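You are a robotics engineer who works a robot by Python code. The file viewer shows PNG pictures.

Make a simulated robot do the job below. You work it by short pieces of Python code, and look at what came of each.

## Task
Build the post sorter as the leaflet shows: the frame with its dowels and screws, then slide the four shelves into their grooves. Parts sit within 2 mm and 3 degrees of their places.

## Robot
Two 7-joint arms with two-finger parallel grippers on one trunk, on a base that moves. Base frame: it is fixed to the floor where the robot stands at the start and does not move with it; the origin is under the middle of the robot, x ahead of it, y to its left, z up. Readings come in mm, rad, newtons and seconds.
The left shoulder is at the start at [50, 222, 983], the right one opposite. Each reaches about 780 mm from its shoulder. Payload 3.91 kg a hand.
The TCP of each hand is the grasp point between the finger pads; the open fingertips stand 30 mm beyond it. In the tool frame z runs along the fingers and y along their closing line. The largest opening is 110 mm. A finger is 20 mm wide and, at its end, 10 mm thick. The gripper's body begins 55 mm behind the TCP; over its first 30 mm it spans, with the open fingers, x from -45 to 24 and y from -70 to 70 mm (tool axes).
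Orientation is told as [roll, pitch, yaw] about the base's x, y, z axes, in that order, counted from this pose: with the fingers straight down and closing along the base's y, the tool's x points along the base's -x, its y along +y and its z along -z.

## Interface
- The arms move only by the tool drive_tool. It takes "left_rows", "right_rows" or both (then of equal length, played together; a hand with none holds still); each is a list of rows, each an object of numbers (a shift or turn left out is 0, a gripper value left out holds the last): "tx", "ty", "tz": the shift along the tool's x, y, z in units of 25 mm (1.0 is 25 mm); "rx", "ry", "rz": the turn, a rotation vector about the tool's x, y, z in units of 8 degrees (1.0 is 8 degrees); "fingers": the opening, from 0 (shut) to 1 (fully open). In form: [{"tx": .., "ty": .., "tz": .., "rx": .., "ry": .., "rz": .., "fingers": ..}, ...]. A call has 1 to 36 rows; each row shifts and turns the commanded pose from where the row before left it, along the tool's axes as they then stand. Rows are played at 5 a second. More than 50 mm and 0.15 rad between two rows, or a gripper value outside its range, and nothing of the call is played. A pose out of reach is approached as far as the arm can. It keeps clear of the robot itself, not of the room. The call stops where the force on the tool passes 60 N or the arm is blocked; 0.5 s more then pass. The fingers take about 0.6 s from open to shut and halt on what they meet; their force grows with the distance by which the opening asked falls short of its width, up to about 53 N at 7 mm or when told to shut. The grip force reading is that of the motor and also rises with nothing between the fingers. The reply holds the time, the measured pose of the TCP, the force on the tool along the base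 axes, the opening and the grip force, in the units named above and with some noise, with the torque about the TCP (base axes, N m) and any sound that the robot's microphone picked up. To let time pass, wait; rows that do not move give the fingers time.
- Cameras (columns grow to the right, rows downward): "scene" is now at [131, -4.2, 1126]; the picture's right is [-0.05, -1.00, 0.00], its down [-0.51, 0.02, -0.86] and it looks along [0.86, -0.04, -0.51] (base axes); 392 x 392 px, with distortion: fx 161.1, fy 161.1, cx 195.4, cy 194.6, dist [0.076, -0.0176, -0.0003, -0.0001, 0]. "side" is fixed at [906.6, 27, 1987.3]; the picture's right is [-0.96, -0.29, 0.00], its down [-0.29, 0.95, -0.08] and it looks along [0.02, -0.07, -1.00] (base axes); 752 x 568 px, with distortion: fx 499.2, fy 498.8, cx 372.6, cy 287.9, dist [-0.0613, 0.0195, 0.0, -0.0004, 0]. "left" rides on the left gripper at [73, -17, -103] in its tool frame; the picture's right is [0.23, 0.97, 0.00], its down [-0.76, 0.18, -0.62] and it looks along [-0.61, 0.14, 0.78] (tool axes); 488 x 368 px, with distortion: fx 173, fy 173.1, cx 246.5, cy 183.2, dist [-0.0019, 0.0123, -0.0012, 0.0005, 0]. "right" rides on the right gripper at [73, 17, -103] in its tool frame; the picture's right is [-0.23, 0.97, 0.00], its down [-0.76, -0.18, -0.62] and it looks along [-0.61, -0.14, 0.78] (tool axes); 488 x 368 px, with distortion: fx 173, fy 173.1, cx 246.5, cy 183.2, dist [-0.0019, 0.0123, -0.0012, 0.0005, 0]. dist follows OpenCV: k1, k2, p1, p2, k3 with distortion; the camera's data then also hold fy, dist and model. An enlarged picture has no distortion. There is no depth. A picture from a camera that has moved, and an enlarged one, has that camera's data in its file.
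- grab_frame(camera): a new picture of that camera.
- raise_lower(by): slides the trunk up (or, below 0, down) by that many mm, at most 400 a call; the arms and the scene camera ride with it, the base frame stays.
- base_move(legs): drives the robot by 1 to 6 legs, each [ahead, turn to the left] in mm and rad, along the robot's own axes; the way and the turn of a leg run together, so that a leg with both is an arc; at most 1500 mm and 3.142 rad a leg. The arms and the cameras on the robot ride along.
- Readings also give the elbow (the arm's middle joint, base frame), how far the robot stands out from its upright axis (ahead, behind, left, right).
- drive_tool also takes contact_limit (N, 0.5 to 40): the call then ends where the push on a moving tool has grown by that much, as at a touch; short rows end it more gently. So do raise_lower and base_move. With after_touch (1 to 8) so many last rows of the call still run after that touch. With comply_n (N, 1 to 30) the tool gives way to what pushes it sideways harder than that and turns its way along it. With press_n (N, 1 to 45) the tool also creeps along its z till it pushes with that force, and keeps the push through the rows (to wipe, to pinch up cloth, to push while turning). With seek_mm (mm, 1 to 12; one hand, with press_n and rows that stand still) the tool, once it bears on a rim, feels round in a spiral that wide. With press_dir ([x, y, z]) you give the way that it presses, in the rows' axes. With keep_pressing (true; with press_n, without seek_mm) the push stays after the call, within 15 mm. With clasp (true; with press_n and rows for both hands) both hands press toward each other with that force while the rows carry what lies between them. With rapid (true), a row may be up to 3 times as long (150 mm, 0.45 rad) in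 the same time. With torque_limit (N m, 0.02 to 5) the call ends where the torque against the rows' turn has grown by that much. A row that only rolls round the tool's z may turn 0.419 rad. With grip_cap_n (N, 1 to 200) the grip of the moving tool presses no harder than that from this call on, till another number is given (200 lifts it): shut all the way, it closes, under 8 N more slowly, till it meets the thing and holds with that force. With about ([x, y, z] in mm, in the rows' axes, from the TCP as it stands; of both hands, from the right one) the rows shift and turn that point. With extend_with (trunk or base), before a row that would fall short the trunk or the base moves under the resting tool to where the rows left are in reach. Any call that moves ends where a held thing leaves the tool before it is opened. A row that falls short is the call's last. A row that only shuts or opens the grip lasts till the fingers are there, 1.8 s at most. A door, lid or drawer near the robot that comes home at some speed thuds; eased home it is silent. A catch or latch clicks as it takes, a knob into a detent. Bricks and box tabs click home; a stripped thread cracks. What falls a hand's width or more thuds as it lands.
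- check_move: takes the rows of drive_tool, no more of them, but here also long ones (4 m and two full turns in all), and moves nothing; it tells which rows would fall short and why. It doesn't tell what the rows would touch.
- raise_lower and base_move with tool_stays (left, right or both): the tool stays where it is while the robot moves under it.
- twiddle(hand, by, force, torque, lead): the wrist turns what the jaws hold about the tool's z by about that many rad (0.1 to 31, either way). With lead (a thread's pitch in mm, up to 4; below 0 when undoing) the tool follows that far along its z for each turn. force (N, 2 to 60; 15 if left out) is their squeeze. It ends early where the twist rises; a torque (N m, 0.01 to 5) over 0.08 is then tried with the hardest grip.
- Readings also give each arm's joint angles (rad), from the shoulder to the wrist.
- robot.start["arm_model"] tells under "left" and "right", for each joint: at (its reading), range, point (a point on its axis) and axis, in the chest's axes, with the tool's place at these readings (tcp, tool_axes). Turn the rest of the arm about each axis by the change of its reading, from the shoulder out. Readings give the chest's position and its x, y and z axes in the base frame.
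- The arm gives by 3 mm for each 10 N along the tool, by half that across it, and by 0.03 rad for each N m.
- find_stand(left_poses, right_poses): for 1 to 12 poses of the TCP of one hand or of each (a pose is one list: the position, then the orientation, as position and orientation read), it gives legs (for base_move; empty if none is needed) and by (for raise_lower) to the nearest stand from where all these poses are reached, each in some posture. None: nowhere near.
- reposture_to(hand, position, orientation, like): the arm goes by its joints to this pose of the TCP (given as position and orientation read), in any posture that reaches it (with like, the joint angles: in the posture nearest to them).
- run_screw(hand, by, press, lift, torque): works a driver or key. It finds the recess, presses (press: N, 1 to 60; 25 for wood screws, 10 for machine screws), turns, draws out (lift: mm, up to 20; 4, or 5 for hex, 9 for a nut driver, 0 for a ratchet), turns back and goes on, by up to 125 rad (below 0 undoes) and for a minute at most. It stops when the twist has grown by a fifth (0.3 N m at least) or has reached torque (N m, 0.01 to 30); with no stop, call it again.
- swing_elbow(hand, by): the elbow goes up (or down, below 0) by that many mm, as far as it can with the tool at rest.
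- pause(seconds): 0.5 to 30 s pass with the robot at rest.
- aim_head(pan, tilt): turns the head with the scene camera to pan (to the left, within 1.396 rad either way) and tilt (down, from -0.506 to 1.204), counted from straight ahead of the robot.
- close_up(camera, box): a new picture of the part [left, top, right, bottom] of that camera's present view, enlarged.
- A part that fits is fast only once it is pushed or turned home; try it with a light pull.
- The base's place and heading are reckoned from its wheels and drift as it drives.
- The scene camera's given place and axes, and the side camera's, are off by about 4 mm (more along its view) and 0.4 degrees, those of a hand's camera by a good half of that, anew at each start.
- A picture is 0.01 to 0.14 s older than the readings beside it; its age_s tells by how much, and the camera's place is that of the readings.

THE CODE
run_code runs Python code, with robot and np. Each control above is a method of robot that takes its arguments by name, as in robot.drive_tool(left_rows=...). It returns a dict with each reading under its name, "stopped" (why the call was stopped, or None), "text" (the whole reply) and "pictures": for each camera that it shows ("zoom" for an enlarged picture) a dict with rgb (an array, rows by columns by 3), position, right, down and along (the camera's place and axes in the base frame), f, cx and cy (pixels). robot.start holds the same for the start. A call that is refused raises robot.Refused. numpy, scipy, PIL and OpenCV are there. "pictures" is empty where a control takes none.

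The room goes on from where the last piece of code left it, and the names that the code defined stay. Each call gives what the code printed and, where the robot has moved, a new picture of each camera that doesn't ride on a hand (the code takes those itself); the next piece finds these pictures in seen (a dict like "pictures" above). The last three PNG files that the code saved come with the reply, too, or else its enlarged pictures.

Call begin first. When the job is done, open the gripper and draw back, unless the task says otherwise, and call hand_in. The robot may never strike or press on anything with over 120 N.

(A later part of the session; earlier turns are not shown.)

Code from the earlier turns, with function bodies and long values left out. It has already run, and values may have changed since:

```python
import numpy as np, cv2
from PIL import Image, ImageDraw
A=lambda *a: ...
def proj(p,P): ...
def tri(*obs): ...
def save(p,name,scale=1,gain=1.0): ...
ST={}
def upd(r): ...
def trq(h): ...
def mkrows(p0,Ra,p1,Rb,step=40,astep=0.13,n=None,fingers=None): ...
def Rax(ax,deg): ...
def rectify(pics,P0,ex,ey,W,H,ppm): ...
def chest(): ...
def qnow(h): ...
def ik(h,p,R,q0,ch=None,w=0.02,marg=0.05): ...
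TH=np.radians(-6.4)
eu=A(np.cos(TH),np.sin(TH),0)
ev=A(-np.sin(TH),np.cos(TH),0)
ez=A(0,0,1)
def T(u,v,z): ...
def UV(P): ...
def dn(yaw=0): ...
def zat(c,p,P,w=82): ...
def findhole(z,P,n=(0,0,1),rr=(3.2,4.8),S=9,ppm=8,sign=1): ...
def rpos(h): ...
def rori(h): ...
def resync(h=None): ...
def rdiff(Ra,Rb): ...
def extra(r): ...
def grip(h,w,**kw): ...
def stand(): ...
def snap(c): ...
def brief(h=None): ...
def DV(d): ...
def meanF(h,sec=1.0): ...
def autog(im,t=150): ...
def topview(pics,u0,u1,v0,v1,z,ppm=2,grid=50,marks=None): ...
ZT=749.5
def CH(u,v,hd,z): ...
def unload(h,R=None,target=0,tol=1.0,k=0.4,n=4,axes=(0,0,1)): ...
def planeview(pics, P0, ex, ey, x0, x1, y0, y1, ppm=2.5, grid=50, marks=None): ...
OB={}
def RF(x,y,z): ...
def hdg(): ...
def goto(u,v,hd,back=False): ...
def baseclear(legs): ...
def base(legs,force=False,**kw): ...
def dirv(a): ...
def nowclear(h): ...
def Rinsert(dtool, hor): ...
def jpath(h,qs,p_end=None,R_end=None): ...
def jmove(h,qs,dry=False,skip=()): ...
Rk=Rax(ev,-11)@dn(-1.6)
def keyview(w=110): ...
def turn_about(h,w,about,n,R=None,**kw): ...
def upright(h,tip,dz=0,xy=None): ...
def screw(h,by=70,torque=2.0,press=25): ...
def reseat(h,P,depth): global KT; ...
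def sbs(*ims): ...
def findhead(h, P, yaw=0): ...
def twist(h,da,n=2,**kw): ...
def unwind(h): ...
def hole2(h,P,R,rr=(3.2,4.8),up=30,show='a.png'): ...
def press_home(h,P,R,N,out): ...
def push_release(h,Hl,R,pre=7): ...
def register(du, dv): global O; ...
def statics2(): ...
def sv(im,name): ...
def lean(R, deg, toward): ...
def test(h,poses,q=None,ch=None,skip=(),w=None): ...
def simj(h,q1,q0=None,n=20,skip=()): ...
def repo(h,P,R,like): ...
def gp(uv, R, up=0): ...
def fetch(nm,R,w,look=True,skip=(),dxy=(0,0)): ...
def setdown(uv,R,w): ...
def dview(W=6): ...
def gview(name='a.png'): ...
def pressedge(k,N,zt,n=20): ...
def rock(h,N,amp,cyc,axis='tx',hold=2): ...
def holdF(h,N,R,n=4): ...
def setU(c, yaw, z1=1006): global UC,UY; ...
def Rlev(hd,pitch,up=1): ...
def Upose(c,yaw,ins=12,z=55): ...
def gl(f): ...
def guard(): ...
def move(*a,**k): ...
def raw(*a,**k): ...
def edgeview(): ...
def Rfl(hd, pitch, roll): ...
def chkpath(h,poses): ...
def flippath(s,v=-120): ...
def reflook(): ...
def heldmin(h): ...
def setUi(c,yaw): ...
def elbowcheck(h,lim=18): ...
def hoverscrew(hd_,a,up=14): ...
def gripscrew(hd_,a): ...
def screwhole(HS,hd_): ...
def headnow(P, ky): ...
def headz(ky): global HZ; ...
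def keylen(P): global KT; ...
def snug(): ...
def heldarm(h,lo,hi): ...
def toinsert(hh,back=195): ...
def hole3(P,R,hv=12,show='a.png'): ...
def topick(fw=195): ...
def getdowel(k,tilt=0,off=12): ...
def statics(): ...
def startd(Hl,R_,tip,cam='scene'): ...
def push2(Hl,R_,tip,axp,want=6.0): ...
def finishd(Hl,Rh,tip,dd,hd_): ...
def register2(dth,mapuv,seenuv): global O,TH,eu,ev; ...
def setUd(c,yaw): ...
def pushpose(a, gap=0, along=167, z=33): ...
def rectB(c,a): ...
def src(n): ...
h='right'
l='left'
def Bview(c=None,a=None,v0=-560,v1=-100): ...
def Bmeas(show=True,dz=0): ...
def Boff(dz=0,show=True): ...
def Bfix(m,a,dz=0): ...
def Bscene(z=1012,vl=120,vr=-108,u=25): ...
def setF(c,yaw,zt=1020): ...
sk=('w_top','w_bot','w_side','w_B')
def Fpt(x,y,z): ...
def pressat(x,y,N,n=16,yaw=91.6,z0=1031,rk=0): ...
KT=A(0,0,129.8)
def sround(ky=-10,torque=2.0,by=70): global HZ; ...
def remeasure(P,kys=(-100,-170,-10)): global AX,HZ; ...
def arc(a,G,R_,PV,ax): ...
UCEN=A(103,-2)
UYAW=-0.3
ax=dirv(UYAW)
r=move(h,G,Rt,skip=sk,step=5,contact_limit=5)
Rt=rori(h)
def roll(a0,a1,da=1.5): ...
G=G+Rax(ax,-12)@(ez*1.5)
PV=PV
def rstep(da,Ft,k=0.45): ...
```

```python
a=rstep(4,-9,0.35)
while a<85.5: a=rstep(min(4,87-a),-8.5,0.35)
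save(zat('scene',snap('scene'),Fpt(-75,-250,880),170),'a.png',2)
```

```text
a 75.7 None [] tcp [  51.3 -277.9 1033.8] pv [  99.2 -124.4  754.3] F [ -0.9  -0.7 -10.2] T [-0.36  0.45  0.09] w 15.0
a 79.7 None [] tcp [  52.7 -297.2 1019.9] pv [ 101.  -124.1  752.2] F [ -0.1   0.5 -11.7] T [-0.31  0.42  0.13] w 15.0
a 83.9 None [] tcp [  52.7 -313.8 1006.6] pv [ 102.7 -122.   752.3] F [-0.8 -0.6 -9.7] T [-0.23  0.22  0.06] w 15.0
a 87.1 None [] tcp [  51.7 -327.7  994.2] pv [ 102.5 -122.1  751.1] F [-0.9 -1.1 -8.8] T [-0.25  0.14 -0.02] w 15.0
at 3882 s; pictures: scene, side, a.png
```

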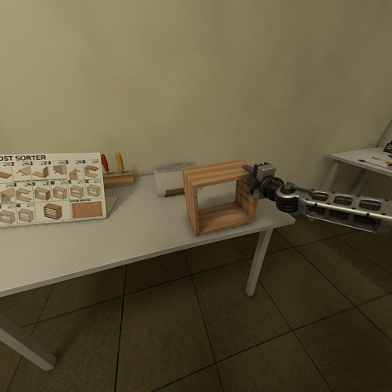

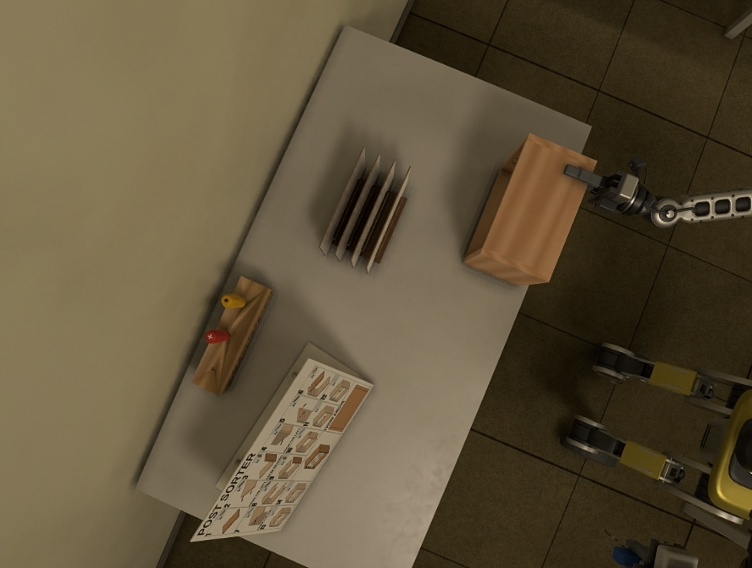

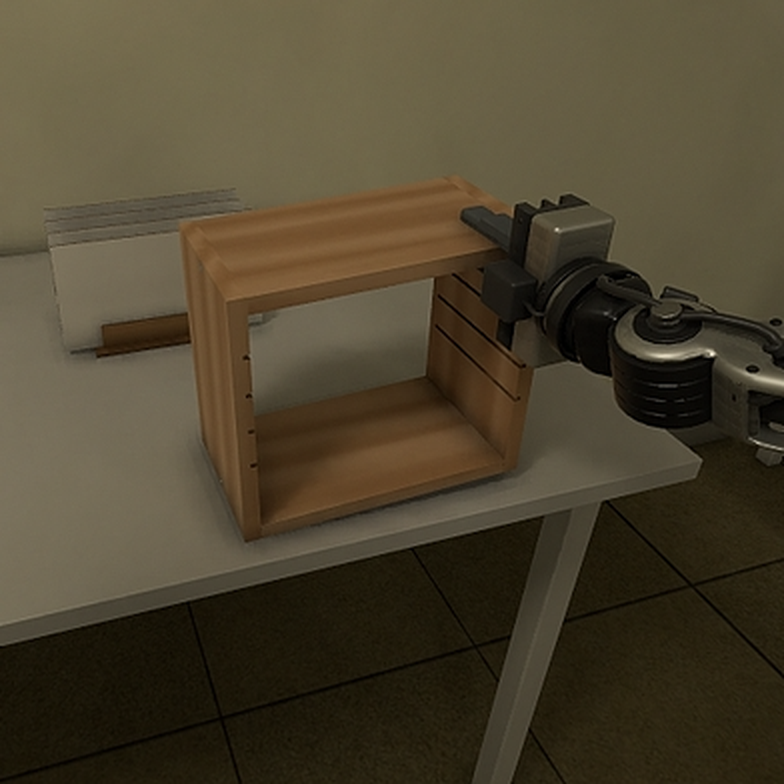

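```python
a=rstep(2,-8,0.35); a=rstep(90-a,-6,0.35)
F=unload(h,k=0.35,tol=1.2); print(F.round(1)); brief(h)
if abs(rpos(h)[2]-982)<3 and F[2]>-2.5:
    grip(h,40); move(h,rpos(h)-ax*90,Rfl(UYAW,0,90),skip=sk,step=8,contact_limit=8); brief(h)
for k in sk: OB.pop(k,None)
def setUp(c,yaw):
    global UCEN,UYAW
    UCEN=A(*c); UYAW=yaw; Q=Rax(ez,np.degrees(TH)+yaw)
    OB['w_top']=(Fpt(0,0,982),Q,A(75,135,7.5)); OB['w_bot']=(Fpt(0,0,757),Q,A(75,135,7.5))
    OB['w_side']=(Fpt(0,127.5,869.5),Q,A(75,7.5,120)); OB['w_B']=(Fpt(0,-127.5,869.5),Q,A(75,7.5,120))
setUp((103,-257),UYAW)
def frontview(pics,x0=-150,x1=150,z0=-20,z1=260,ppm=3,grid=20): return planeview(pics,Fpt(-75,0,ZT),-dirv(UYAW+90),ez,x0,x1,z0,z1,ppm,grid)
p=snap(h); sv(frontview([p]),'a.png')
save(zat('scene',snap('scene'),Fpt(-75,0,880),170),'b.png',2)
```

```text
a 89.0 None [] tcp [  52.8 -335.2  986.4] pv [ 103.3 -121.2  750.5] F [  0.7   0.9 -11.7] T [-0.37  0.18 -0.06] w 15.0
a 90.1 None [] tcp [  51.8 -340.   982.7] pv [ 102.1 -121.7  750.7] F [-1.7 -1.7 -7.9] T [-0.2   0.12  0.07] w 15.0
[-0.  -0.   0.6]
right uvz [  51.7 -339.9  983. ] z-> [1.0, -0.001, 0.002] F [-1.5 -0.5  1.7] T [-0.27  1.01 -0.4 ] w 15.0 g 53.5 q [ 1.02  1.21 -1.27  1.65 -0.63 -0.48  0.47]
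  !err right [-0.29 -0.12 -4.  ] 0.003
right uvz [ -36.4 -340.2  978.2] z-> [1.0, -0.003, 0.0] F [-0.8 -0.3  0. ] T [-0.03 -0.02  0.  ] w 39.9 g 0.0 q [ 0.86  1.47 -1.26  1.98 -0.73 -0.63  0.6 ]
at 3893 s; pictures: scene, side, a.png, b.png
```

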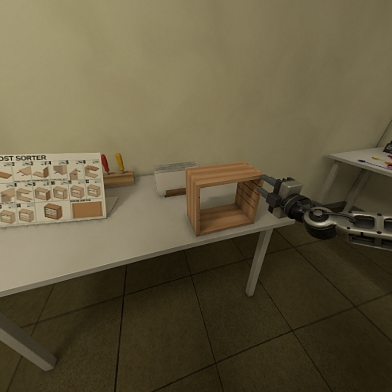

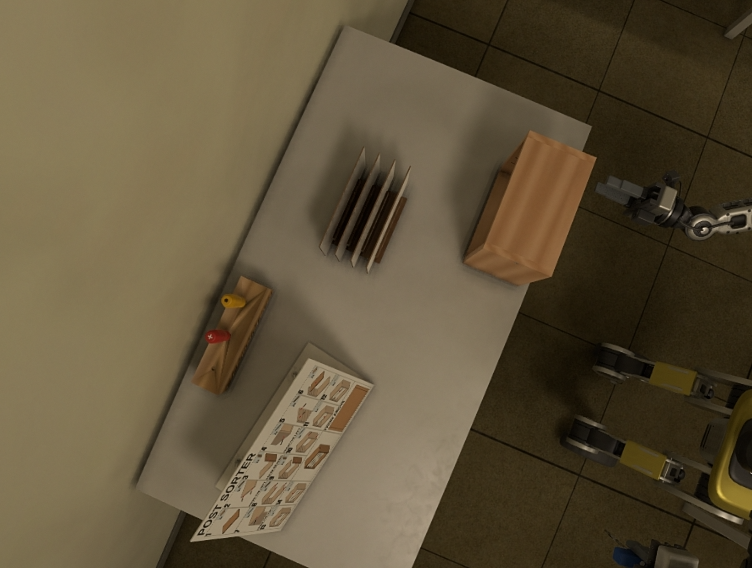

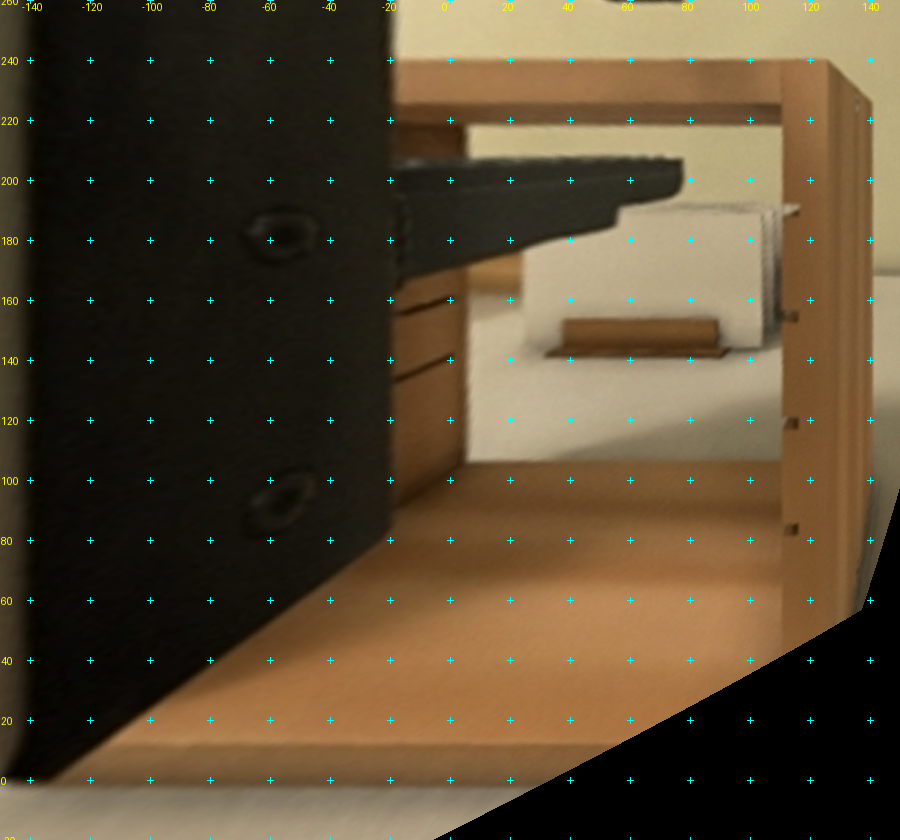

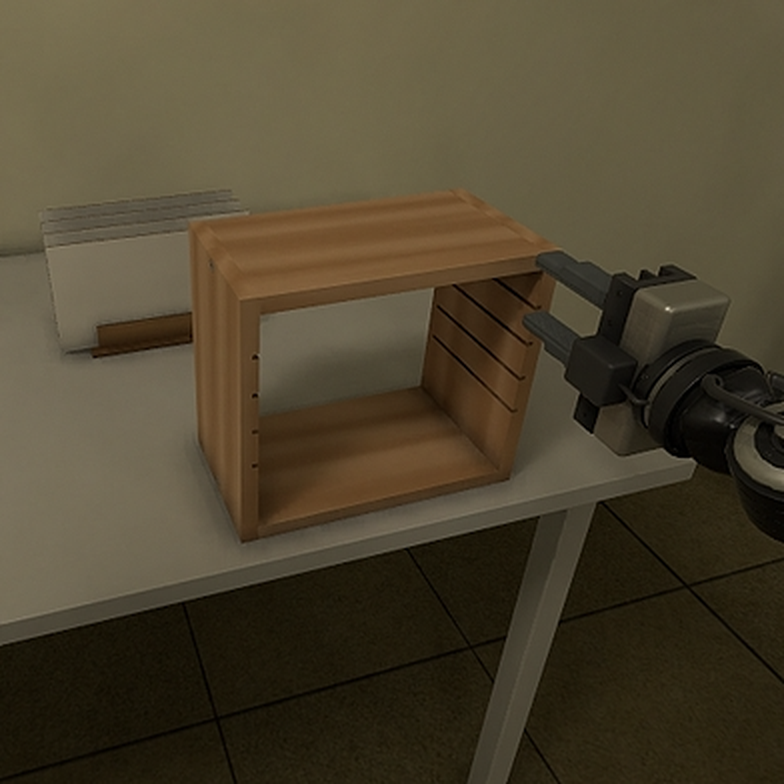

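```python
setUp((101,-247.5),-0.3)
seq=[(T(-100,-320,1060),Rfl(0,20,90)),(T(-170,-230,1110),Rfl(0,60,90)),(RF(350,-250,1110),dn(90))]
test(h,seq)
if chkpath(h,seq):
    for P,R in seq: move(h,P,R,step=25)
    brief(h)
print(DV(Rk[:,0]),DV(Rk[:,1]),DV(Rk[:,2]))
ch=CH(-183,240,-44.4,1108)
for ln in(7,9,11):
    R_=lean(dn(0),ln,eu); print(ln,DV(R_[:,2]))
    for P in (T(625,360,845)-R_@KT,T(625,360,880)):
        q,e,ea,pts=ik(l,P,R_,A(1.6,0.3,-1.8,0.8,1.8,-1.2,1.2),ch); print('  ',q,round(e,1),round(np.linalg.norm(pts[5]-pts[1])),UV(pts[3]).round())
```

```text
[-100. -320. 1060.] q [ 0.82  1.75 -0.81  2.29  0.61 -0.64 -0.38] err 0.0 marg 0.22 sw 278 elb [-529. -462. 1142.] {}
[-170. -230. 1110.] q [ 2.02  1.27 -1.39  2.19  1.61 -1.67 -0.65] err 0.0 marg 0.20 sw 305 elb [-415. -445. 1154.] {}
[-210. -195. 1110.] q [ 2.28  1.03 -1.74  1.96  2.09 -1.84 -0.6 ] err 0.0 marg 0.17 sw 359 elb [-379. -412. 1214.] {}
5 every row is in reach
right uvz [-209.1 -193.9 1110.4] z-> [0.0, 0.003, -1.0] F [ 0.7  0.2 -0.5] T [-0.02  0.03  0.01] w 39.9 g 0.0 q [ 1.92  1.01 -1.29  1.96  2.   -2.01 -0.5 ]
[-0.98 -0.01 -0.19] [-0.01  1.    0.01] [ 0.19  0.01 -0.98]
7 [ 0.12 -0.   -0.99]
   [ 1.65  0.97 -1.47  0.43  1.41 -1.56  0.22] 0.0 581 [ 303.  404. 1125.]
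   [ 1.49  0.83 -1.65  0.14  1.69 -1.36  0.08] 5.8 587 [ 306.  362. 1088.]
9 [ 0.16 -0.   -0.99]
   [ 1.65  1.07 -1.5   0.62  1.43 -1.53  0.32] 0.0 570 [ 298.  432. 1122.]
   [ 1.47  0.84 -1.52  0.15  1.58 -1.34  0.08] 1.2 587 [ 306.  364. 1088.]
11 [ 0.19 -0.   -0.98]
   [ 1.64  1.14 -1.5   0.75  1.42 -1.51  0.39] 0.0 559 [ 293.  451. 1119.]
   [ 1.4   0.96 -1.32  0.39  1.39 -1.34  0.21] 0.0 582 [ 303.  399. 1082.]
at 3898 s; pictures: scene, side
```

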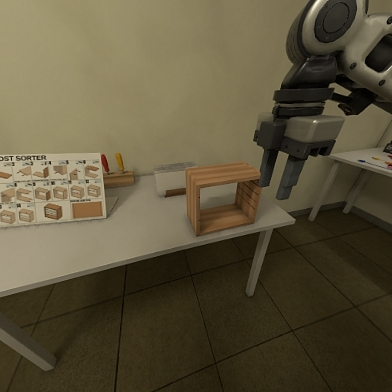

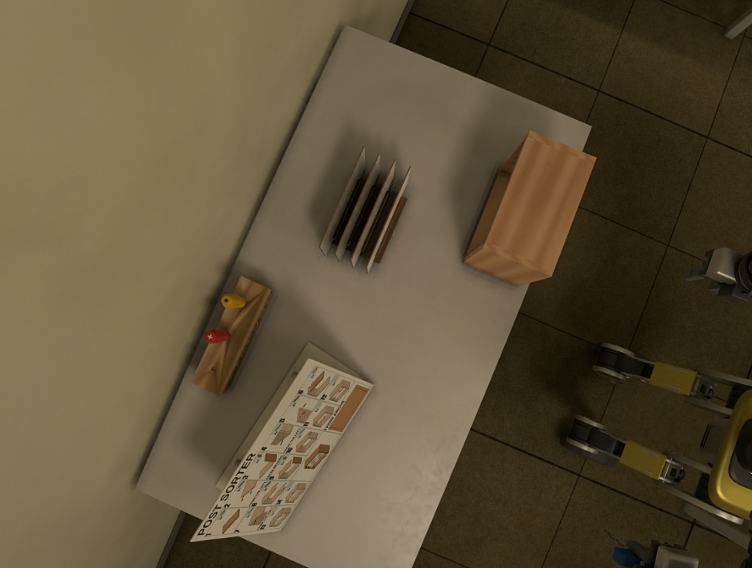

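```python
upd(robot.swing_elbow(hand=h,by=40)); resync()
goto(-405,458,-44.4)
c=UV(chest()[0]); d=(-215-c[0])/np.cos(np.radians(hdg())); print(d,baseclear([[d,0]]))
r=base([[d,0]]); stand()
pl=snap(l); save(pl,'b.png',2)
sv(topview([pl],-100,720,-100,760,ZT,1.2,100),'a.png')
```

```text
stand uv [-406.  446. 1106.] heading -47.7
283.7418895096579 {}
stand uv [-220.  242. 1106.] heading -48.3
at 3912 s; pictures: scene, side, b.png, a.png
```

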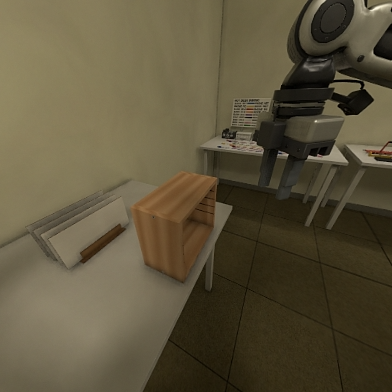

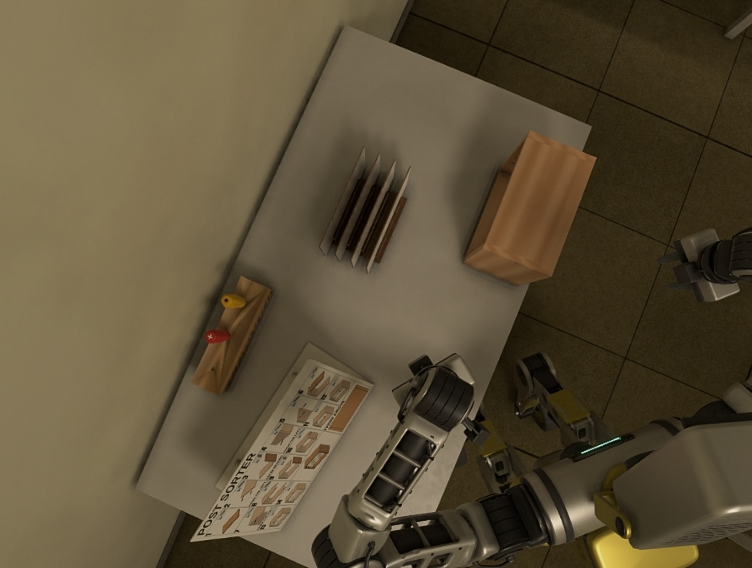

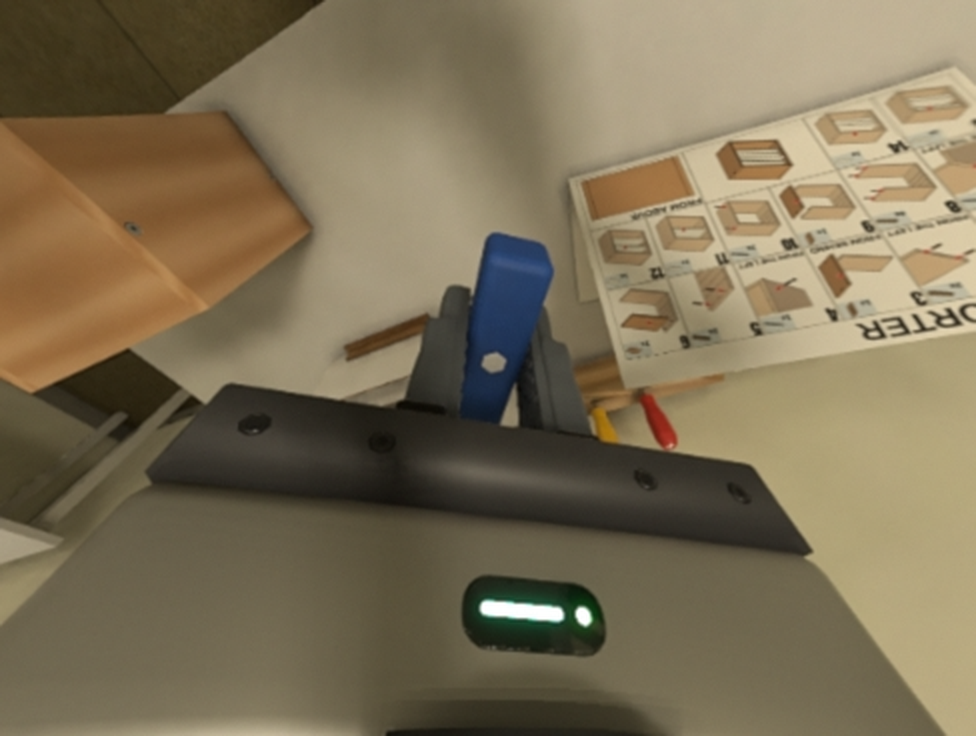

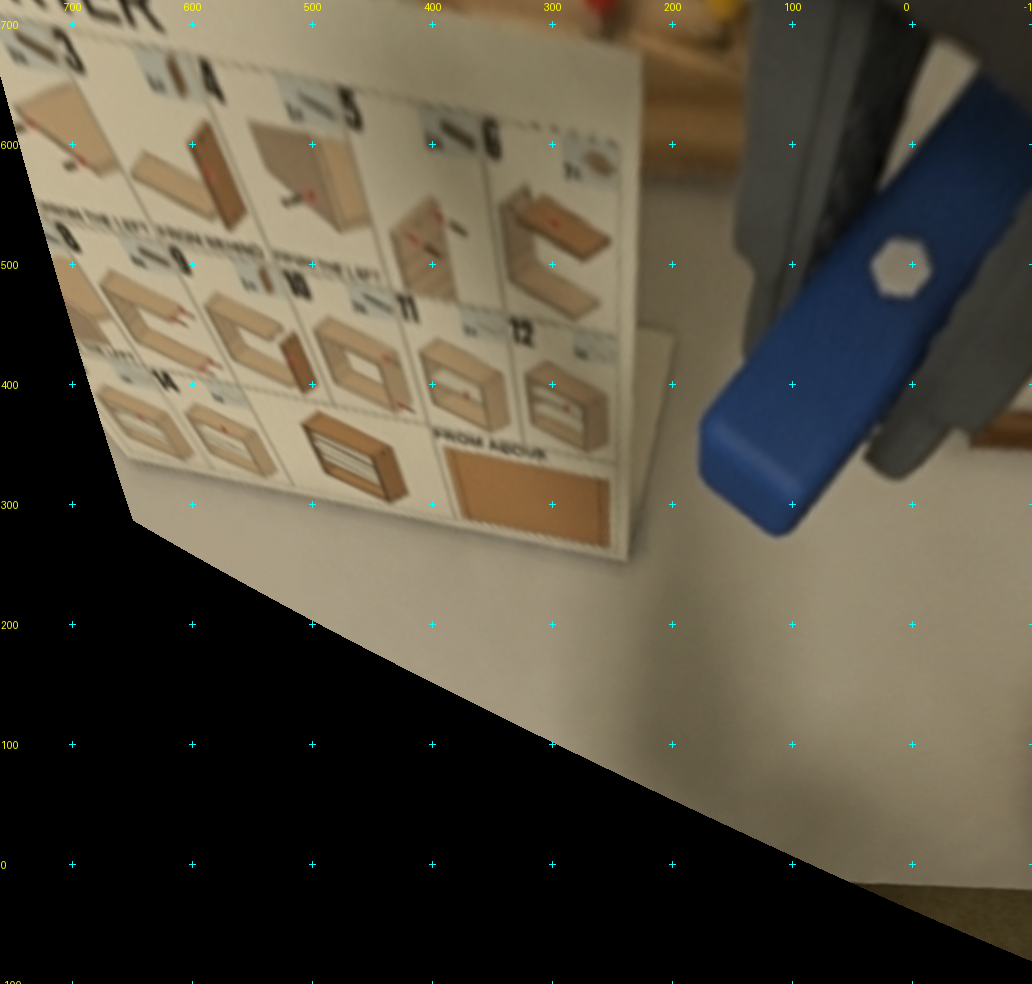

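```python
register2(-1.9,(260,232),(252,237)); setUp((101,-247.5),-0.3); stand()
sc=snap('scene')
def rectF(): return [UV(Fpt(x,y,0))[:2] for x,y in[(-75,-135),(75,-135),(75,135),(-75,135),(-75,-135)]]
a=topview([sc],-100,700,-650,300,ZT,1.0,100,marks=[[(0,300),(0,-575),(690,-575)],rectF()])
b=topview([pl],-100,700,-400,550,ZT,1.0,100,marks=[[(0,300),(0,-575),(690,-575)],rectF()])
sv(sbs(a,b),'a.png')
```

```text
stand uv [-212.  222. 1106.] heading -46.4
at 3912 s; pictures: a.png
```

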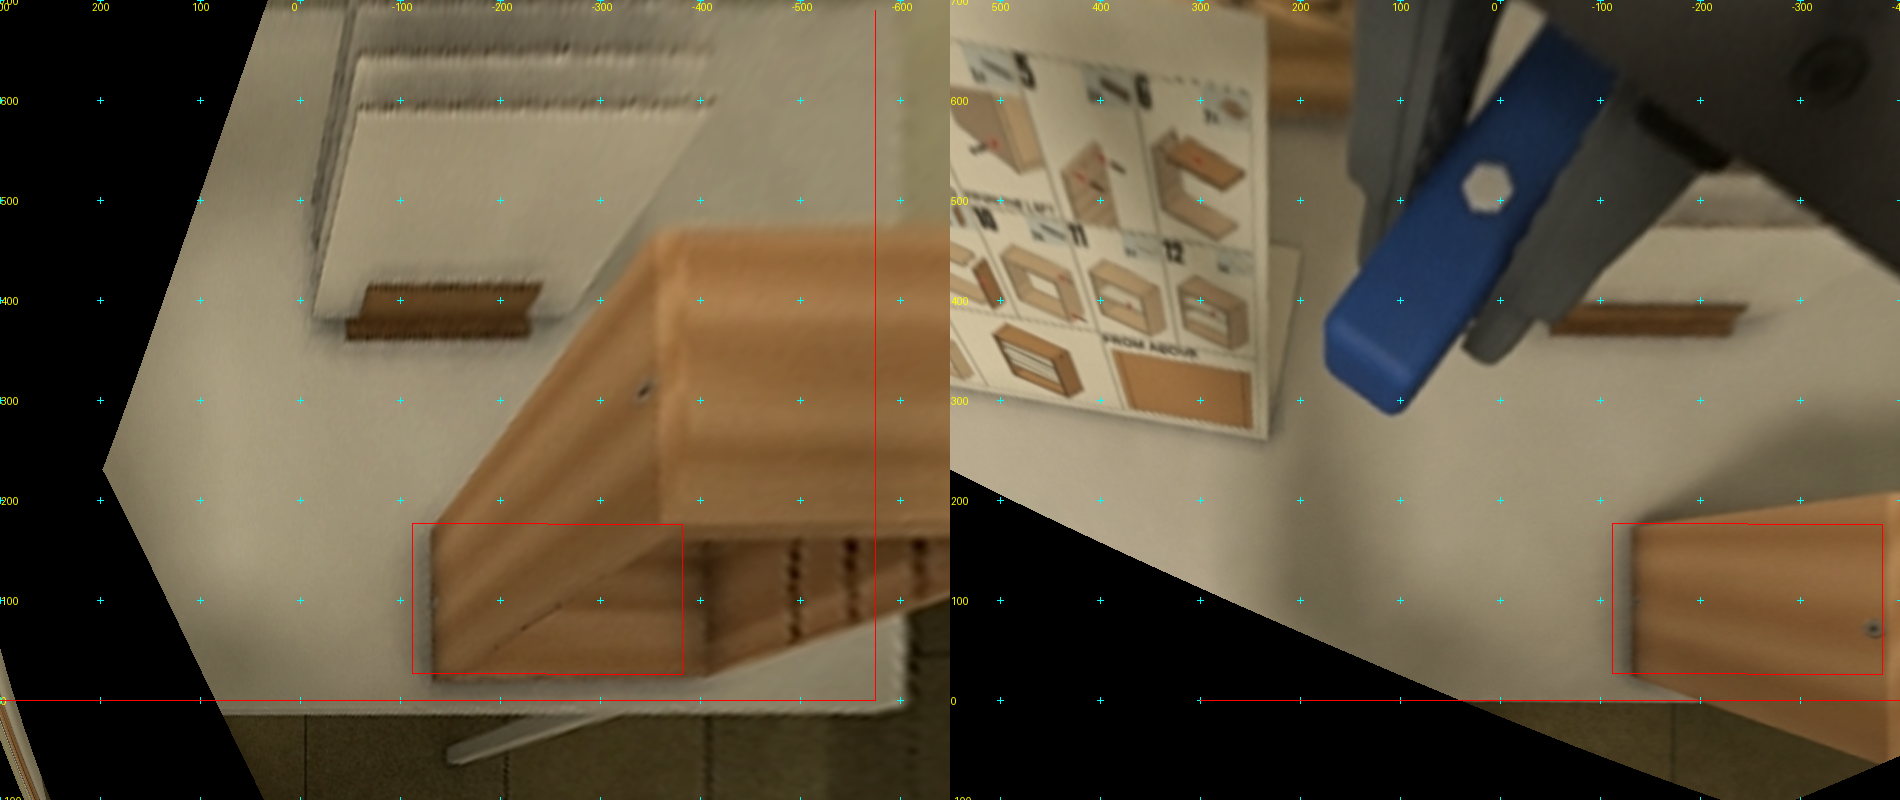

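```python
s0=robot.start['pictures']['side']['rgb']; s1=snap('side')['rgb']
print(s0.shape)
b=np.dstack([s0.mean(2),s1.mean(2),s1.mean(2)]).astype(np.uint8)
sv(Image.fromarray(b[100:568,120:620]).resize((1250,1170),Image.LANCZOS),'a.png')
sd=snap('side'); sv(topview([sd],-50,780,-600,750,ZT,1.1,100),'b.png')
```

```text
(568, 752, 3)
at 3912 s; pictures: a.png, b.png
```

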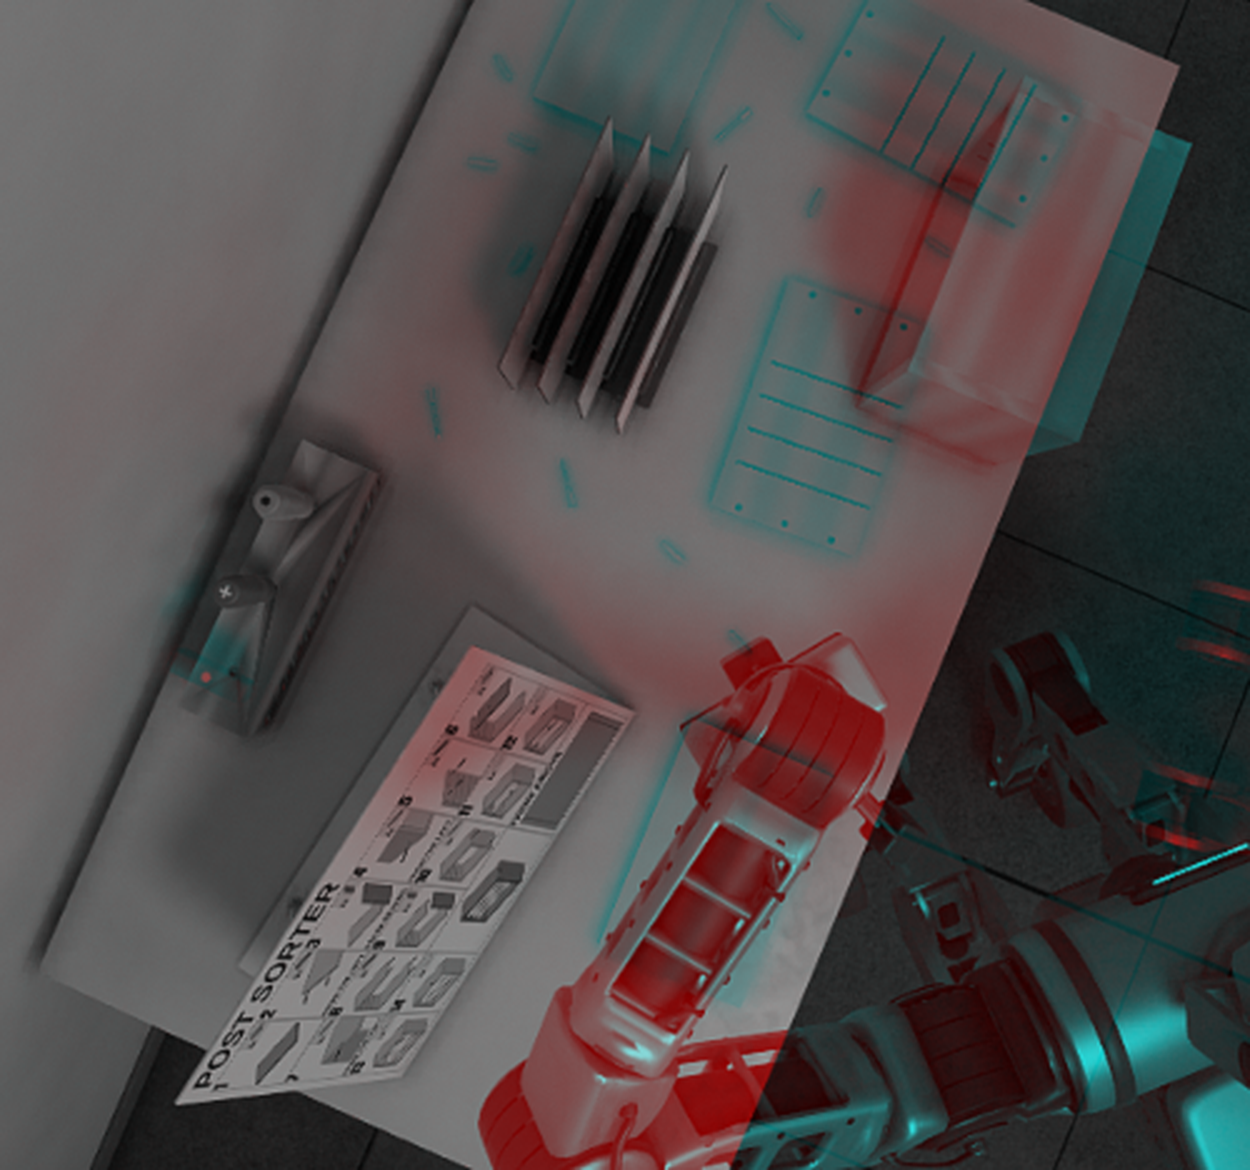

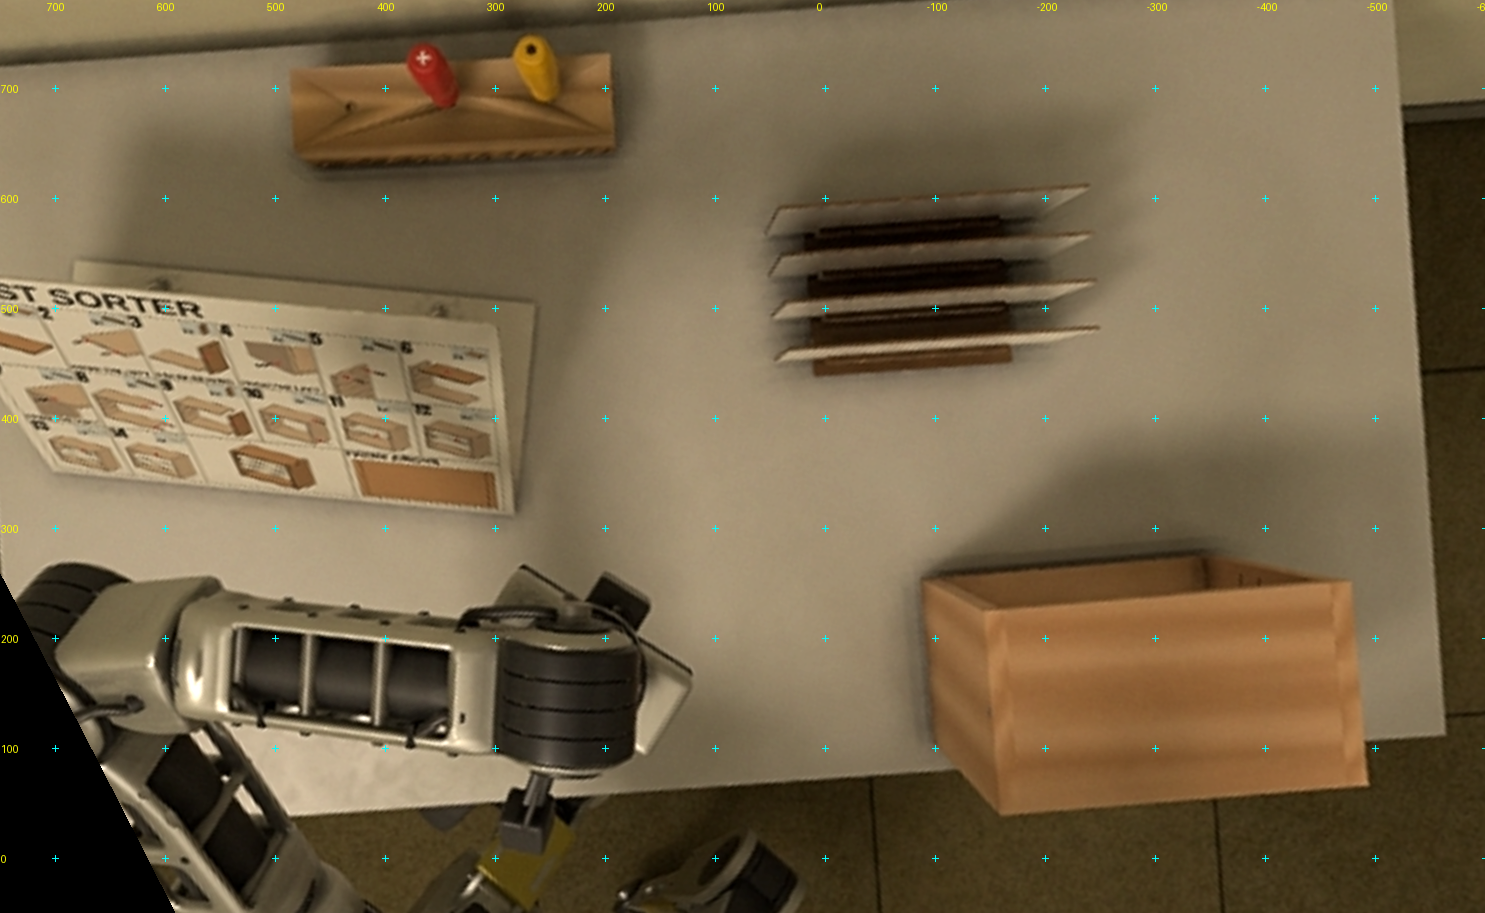

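```python
_statics4=statics
def statics():
    _statics4()
    for k in('leaflet','block','red','yellow'): OB[k]=(OB[k][0]+ev*23,)+tuple(OB[k][1:])
SC0=T(112,-563,0); SEU=dirv(4.06); SEV=dirv(94.06)   # the table's corner and axes as the fixed overhead camera has them
def S2T(P): d=np.array(P)-SC0; return A(d@SEU,d@SEV-575,P[2])
def T2S(u,v,z): return SC0+SEU*u+SEV*(v+575)+ez*z
def sideview(pics,u0,u1,v0,v1,z,ppm=4,grid=20):
    im=Image.fromarray(autog(rectify(pics,T2S(u1,v1,z),-SEV,-SEU,v1-v0,u1-u0,ppm))); d=ImageDraw.Draw(im)
    for u in np.arange(np.ceil(u0/grid)*grid,u1+.1,grid):
        d.text((1,(u1-u)*ppm-5),'%d'%u,fill='yellow')
        for v in np.arange(np.ceil(v0/grid)*grid,v1+.1,grid):
            x,y=(v1-v)*ppm,(u1-u)*ppm; d.line([x-3,y,x+3,y],fill='cyan'); d.line([x,y-3,x,y+3],fill='cyan')
    for v in np.arange(np.ceil(v0/grid)*grid,v1+.1,grid): d.text(((v1-v)*ppm-8,1),'%d'%v,fill='yellow')
    return im
register(0,-23); setUp((101,-247.5),-0.3); stand()
sv(sideview([sd,zat('side',sd,T2S(620,330,830),125)],560,680,200,440,830,5),'a.png')
sv(sideview([sd,zat('side',sd,T2S(435,-112,897),190)],340,530,-260,40,897,4),'b.png')
legs=[[0,np.radians(4)],[36,0]]; print(baseclear(legs))
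```

```text
stand uv [-212.  245. 1106.] heading -46.4
{}
at 3912 s; pictures: a.png, b.png
```

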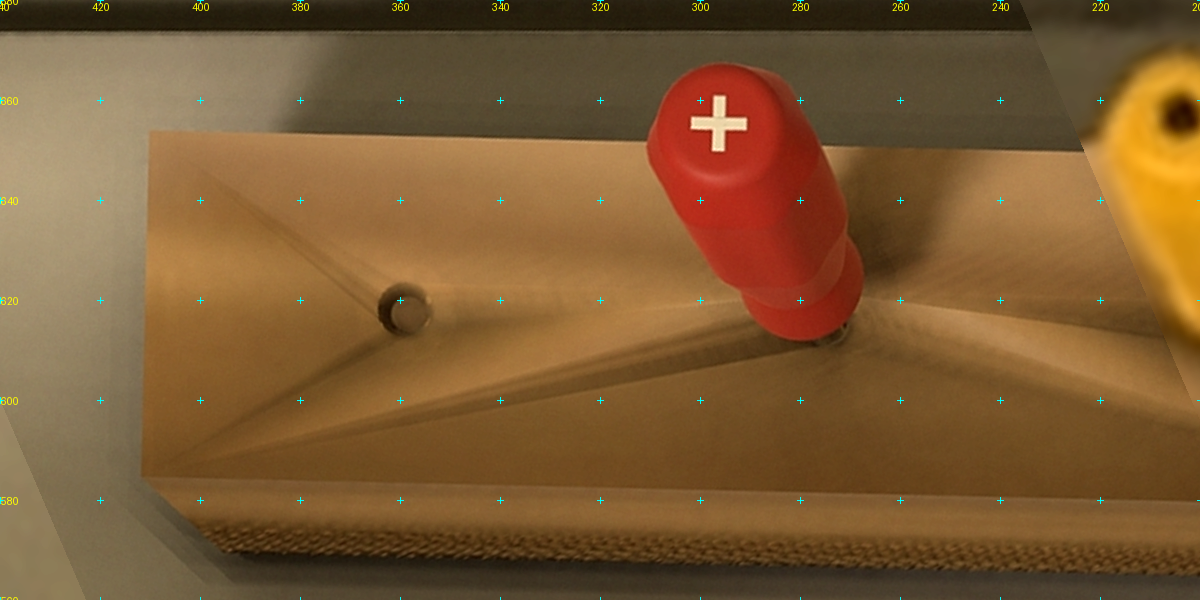

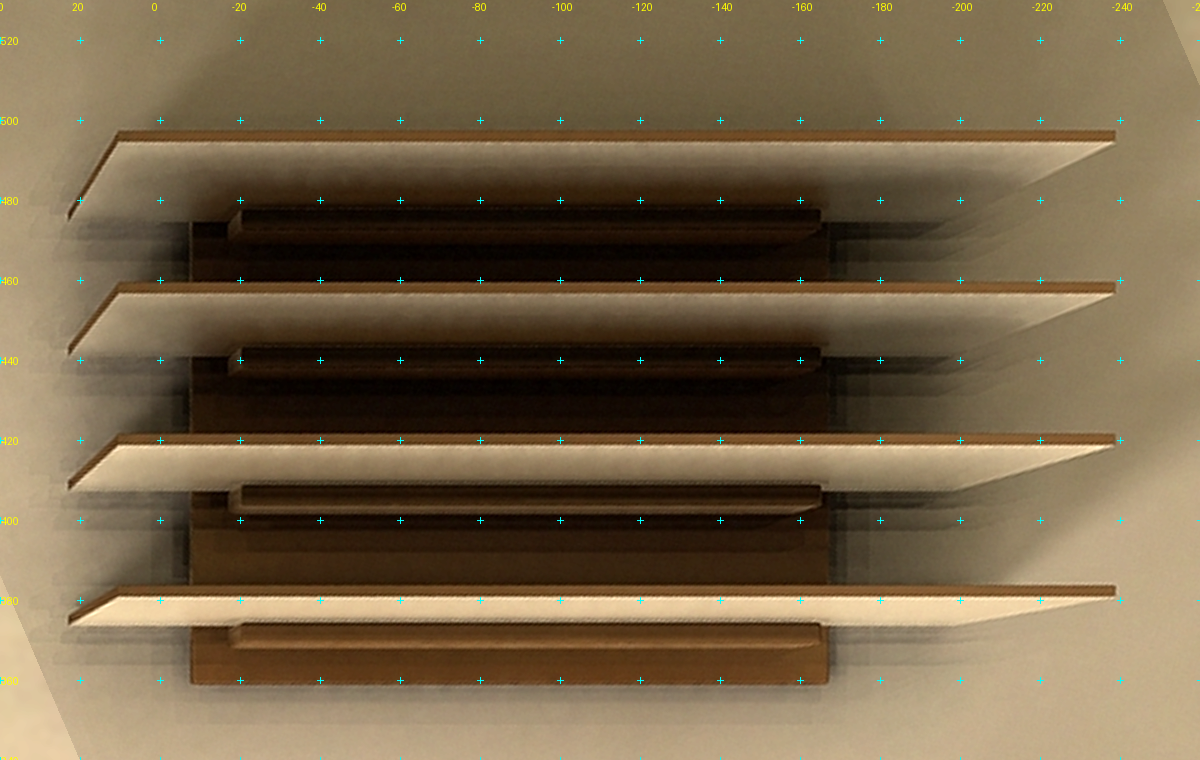

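```python
statics=_statics4; statics(); setUp((101,-247.5),-0.3)
c,Q,e=OB['leaflet']; print([UV(c+Q@A(x*e[0],y*e[1],0)).round() for x in(-1,1) for y in(-1,1)])
r=base(legs); stand(); print(r['stopped'])
KH=T(619,359,830); Rk=lean(dn(0),11,eu)
seq=[(T(330,170,1180),dn(-20)),(T(470,200,1130),lean(dn(0),8,eu)),(T(570,300,1110),Rk),(KH+ez*40-Rk@KT+ev*20,Rk),(KH+ez*10-Rk@KT,Rk),(KH+ez*55,Rk)]
test(l,seq); chkpath(l,seq)
```

```text
[array([ 478.,  647., 1018.]), array([330., 668., 753.]), array([ 409.,  228., 1023.]), array([262., 249., 758.])]
stand uv [-187.  219. 1105.] heading -42.2
None
[ 330.  170. 1180.] q [ 2.43  0.89 -1.92  1.48  2.07 -1.96  0.98] err 0.0 marg 0.05 sw 460 elb [ 249.  421. 1253.] {}
[ 470.  200. 1130.] q [ 2.2   0.92 -1.87  1.14  1.71 -1.84  0.91] err 0.0 marg 0.10 sw 515 elb [ 271.  407. 1215.] {}
[ 570.  300. 1110.] q [ 2.04  0.91 -1.7   0.63  1.45 -1.77  0.41] err 0.0 marg 0.19 sw 569 elb [ 282.  394. 1192.] {}
[596. 379. 989.] q [ 1.71  1.12 -1.49  0.69  1.39 -1.56  0.29] err 0.0 marg 0.33 sw 565 elb [ 282.  443. 1127.] {}
[596. 359. 959.] q [ 1.61  1.11 -1.44  0.73  1.39 -1.51  0.35] err 0.0 marg 0.50 sw 561 elb [ 284.  439. 1113.] {}
[619. 359. 885.] q [ 1.41  0.91 -1.22  0.34  1.29 -1.37  0.16] err 0.0 marg 0.31 sw 584 elb [ 295.  384. 1081.] {('fore', 'leaflet'): 7, ('body', 'red'): -11, ('finger', 'block'): 25}
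7 every row is in reach
at 3914 s; pictures: scene, side
```

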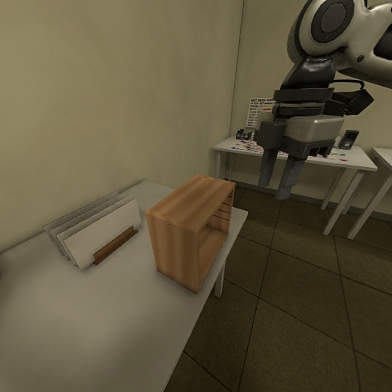

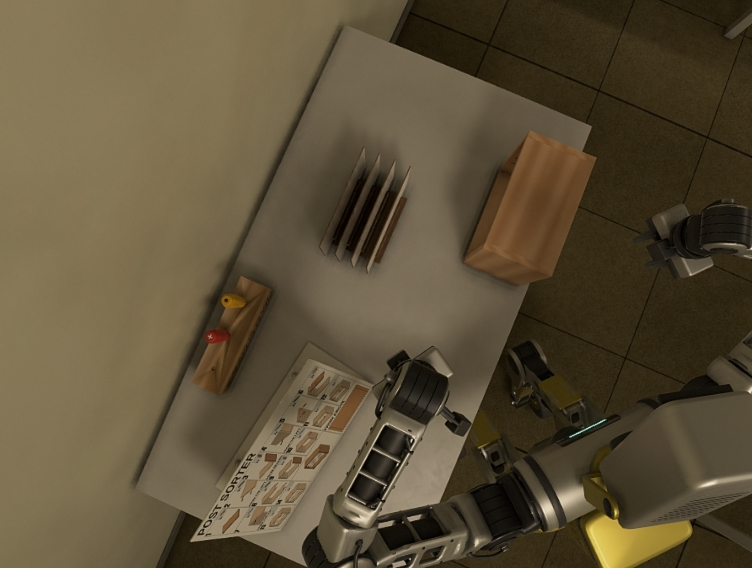

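```python
for P,R in seq[:3]: move(l,P,R,step=20); elbowcheck(l)
move(l,KH+ez*135-Rk@KT+ev*25,Rk,step=15); move(l,KH+ez*45-Rk@KT+ev*28,Rk,step=12); upd(robot.pause(seconds=0.5)); elbowcheck(l); brief(l)
p=snap(l); save(p,'b.png',2); z=zat(l,p,KH,110)
sv(topview([p,z],560,680,250,440,830,5,10),'a.png')
```

```text
elbow [ 245.  420. 1259.] clear 248 [ 2.47  0.88 -1.98  1.48  2.09 -1.93  0.96]
  elbow [ 261.  409. 1236.] clear 209 [ 2.33  0.89 -2.12  1.15  1.84 -1.74  0.9 ]
  elbow [ 275.  398. 1213.] clear 117 [ 2.19  0.89 -2.12  0.64  1.76 -1.66  0.41]
  elbow [ 278.  449. 1154.] clear 92 [ 1.97  1.12 -2.03  0.7   1.71 -1.46  0.28]
left uvz [594.2 387.4 992.9] z-> [0.191, -0.005, -0.982] F [ 0.   0.5 -0.2] T [0.01 0.03 0.02] w 21.4 g 53.0 q [ 1.97  1.12 -2.03  0.7   1.71 -1.46  0.28]
at 3924 s; pictures: scene, side, b.png, a.png
```

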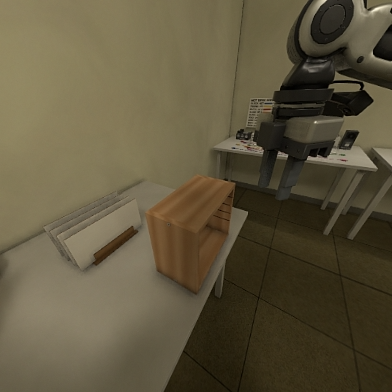

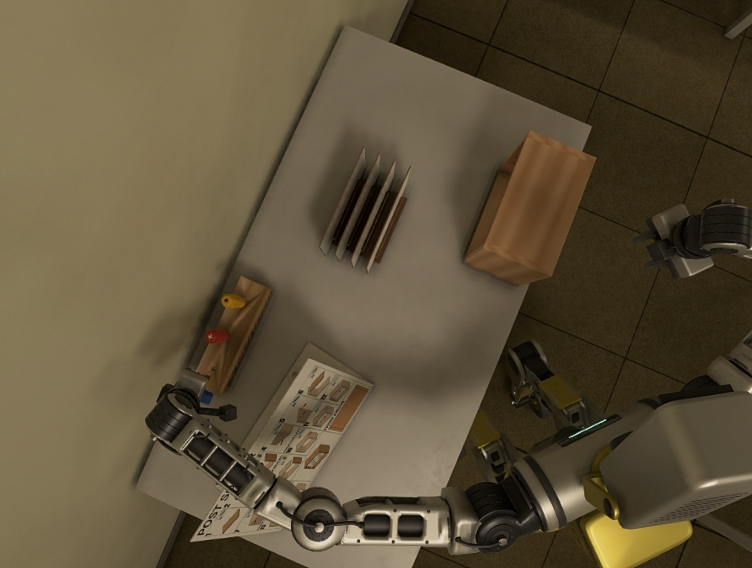

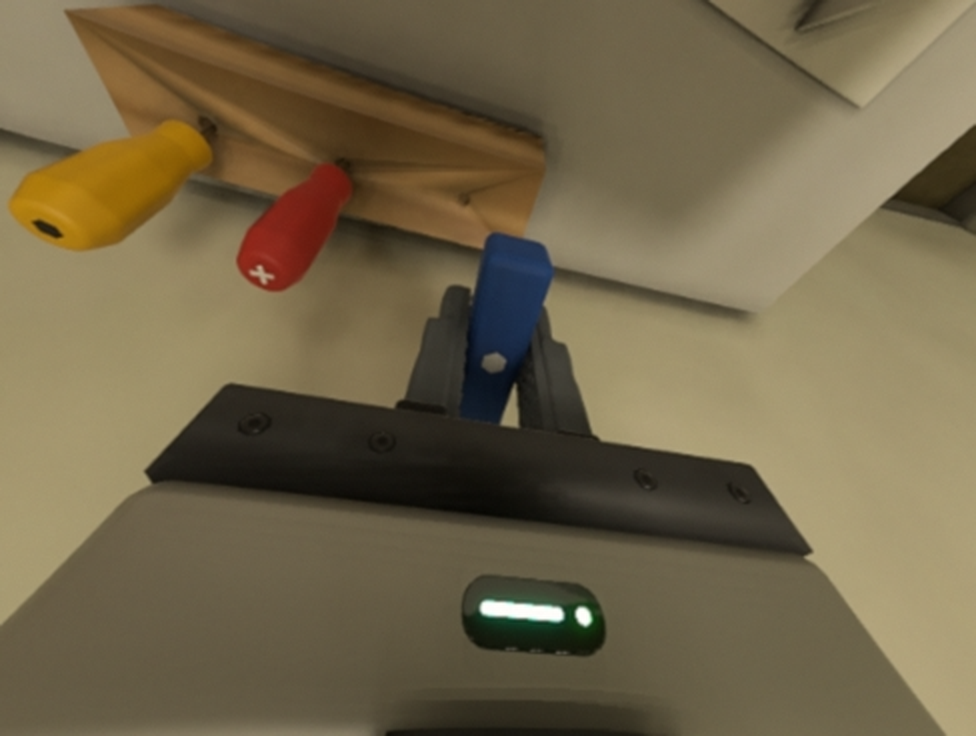

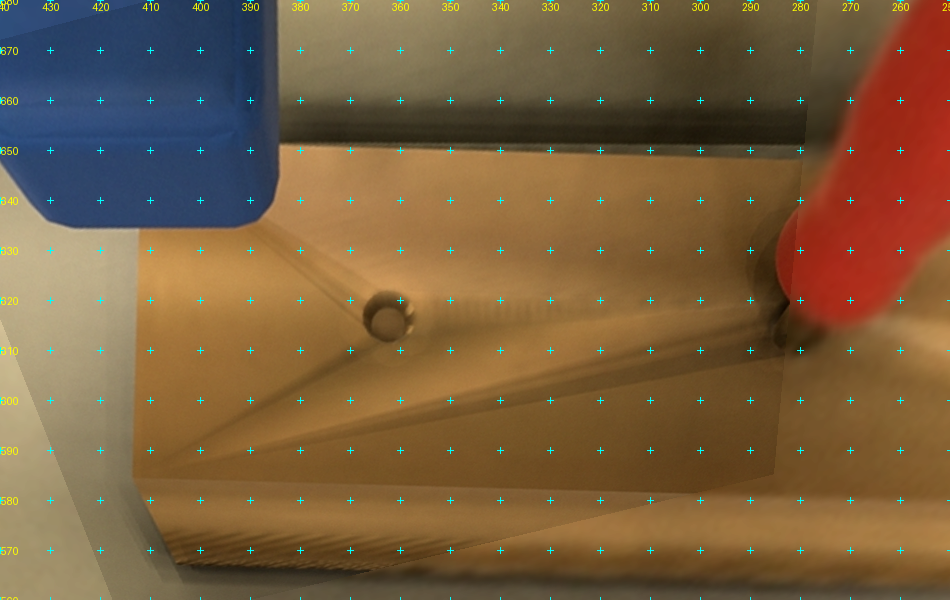

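```python
Y1,r1,s1_,im1=findhole(z,T(617,362.3,830),ez,(4.5,5.6),4); o1=(z,proj(z,Y1))
R2=lean(dn(0),11,eu); move(l,KH+ez*20-Rk@KT-eu*32+ev*5,Rk,step=10); upd(robot.pause(seconds=0.5))
p=snap(l); z2=zat(l,p,Y1,82); Y2,r2,s2_,im2=findhole(z2,Y1,ez,(4.5,5.6),6); o2=(z2,proj(z2,Y2))
X,e=tri(o1,o2); print(UV(Y1).round(1),r1,s1_,UV(Y2).round(1),r2,s2_,UV(X).round(1),e)
zs=zat('side',sd,T2S(619,359,830),60); Y3,r3,s3_,im3=findhole(zs,T2S(618.5,359,830),ez,(4.5,5.8),4); print(r3,S2T(Y3).round(1))
sv(sbs(autog(im1),autog(im2),autog(im3)),'a.png')
```

```text
[616.4 362.7 830. ] 4.719761728497304 0.9287450190180566 [614.3 362.  830. ] 5.119581459608334 0.34126916085880654 [621.2 362.5 819.3] [0.16, 0.16]
5.059579939372837 [615.4 356.6 830. ]
at 3926 s; pictures: scene, side, a.png
```

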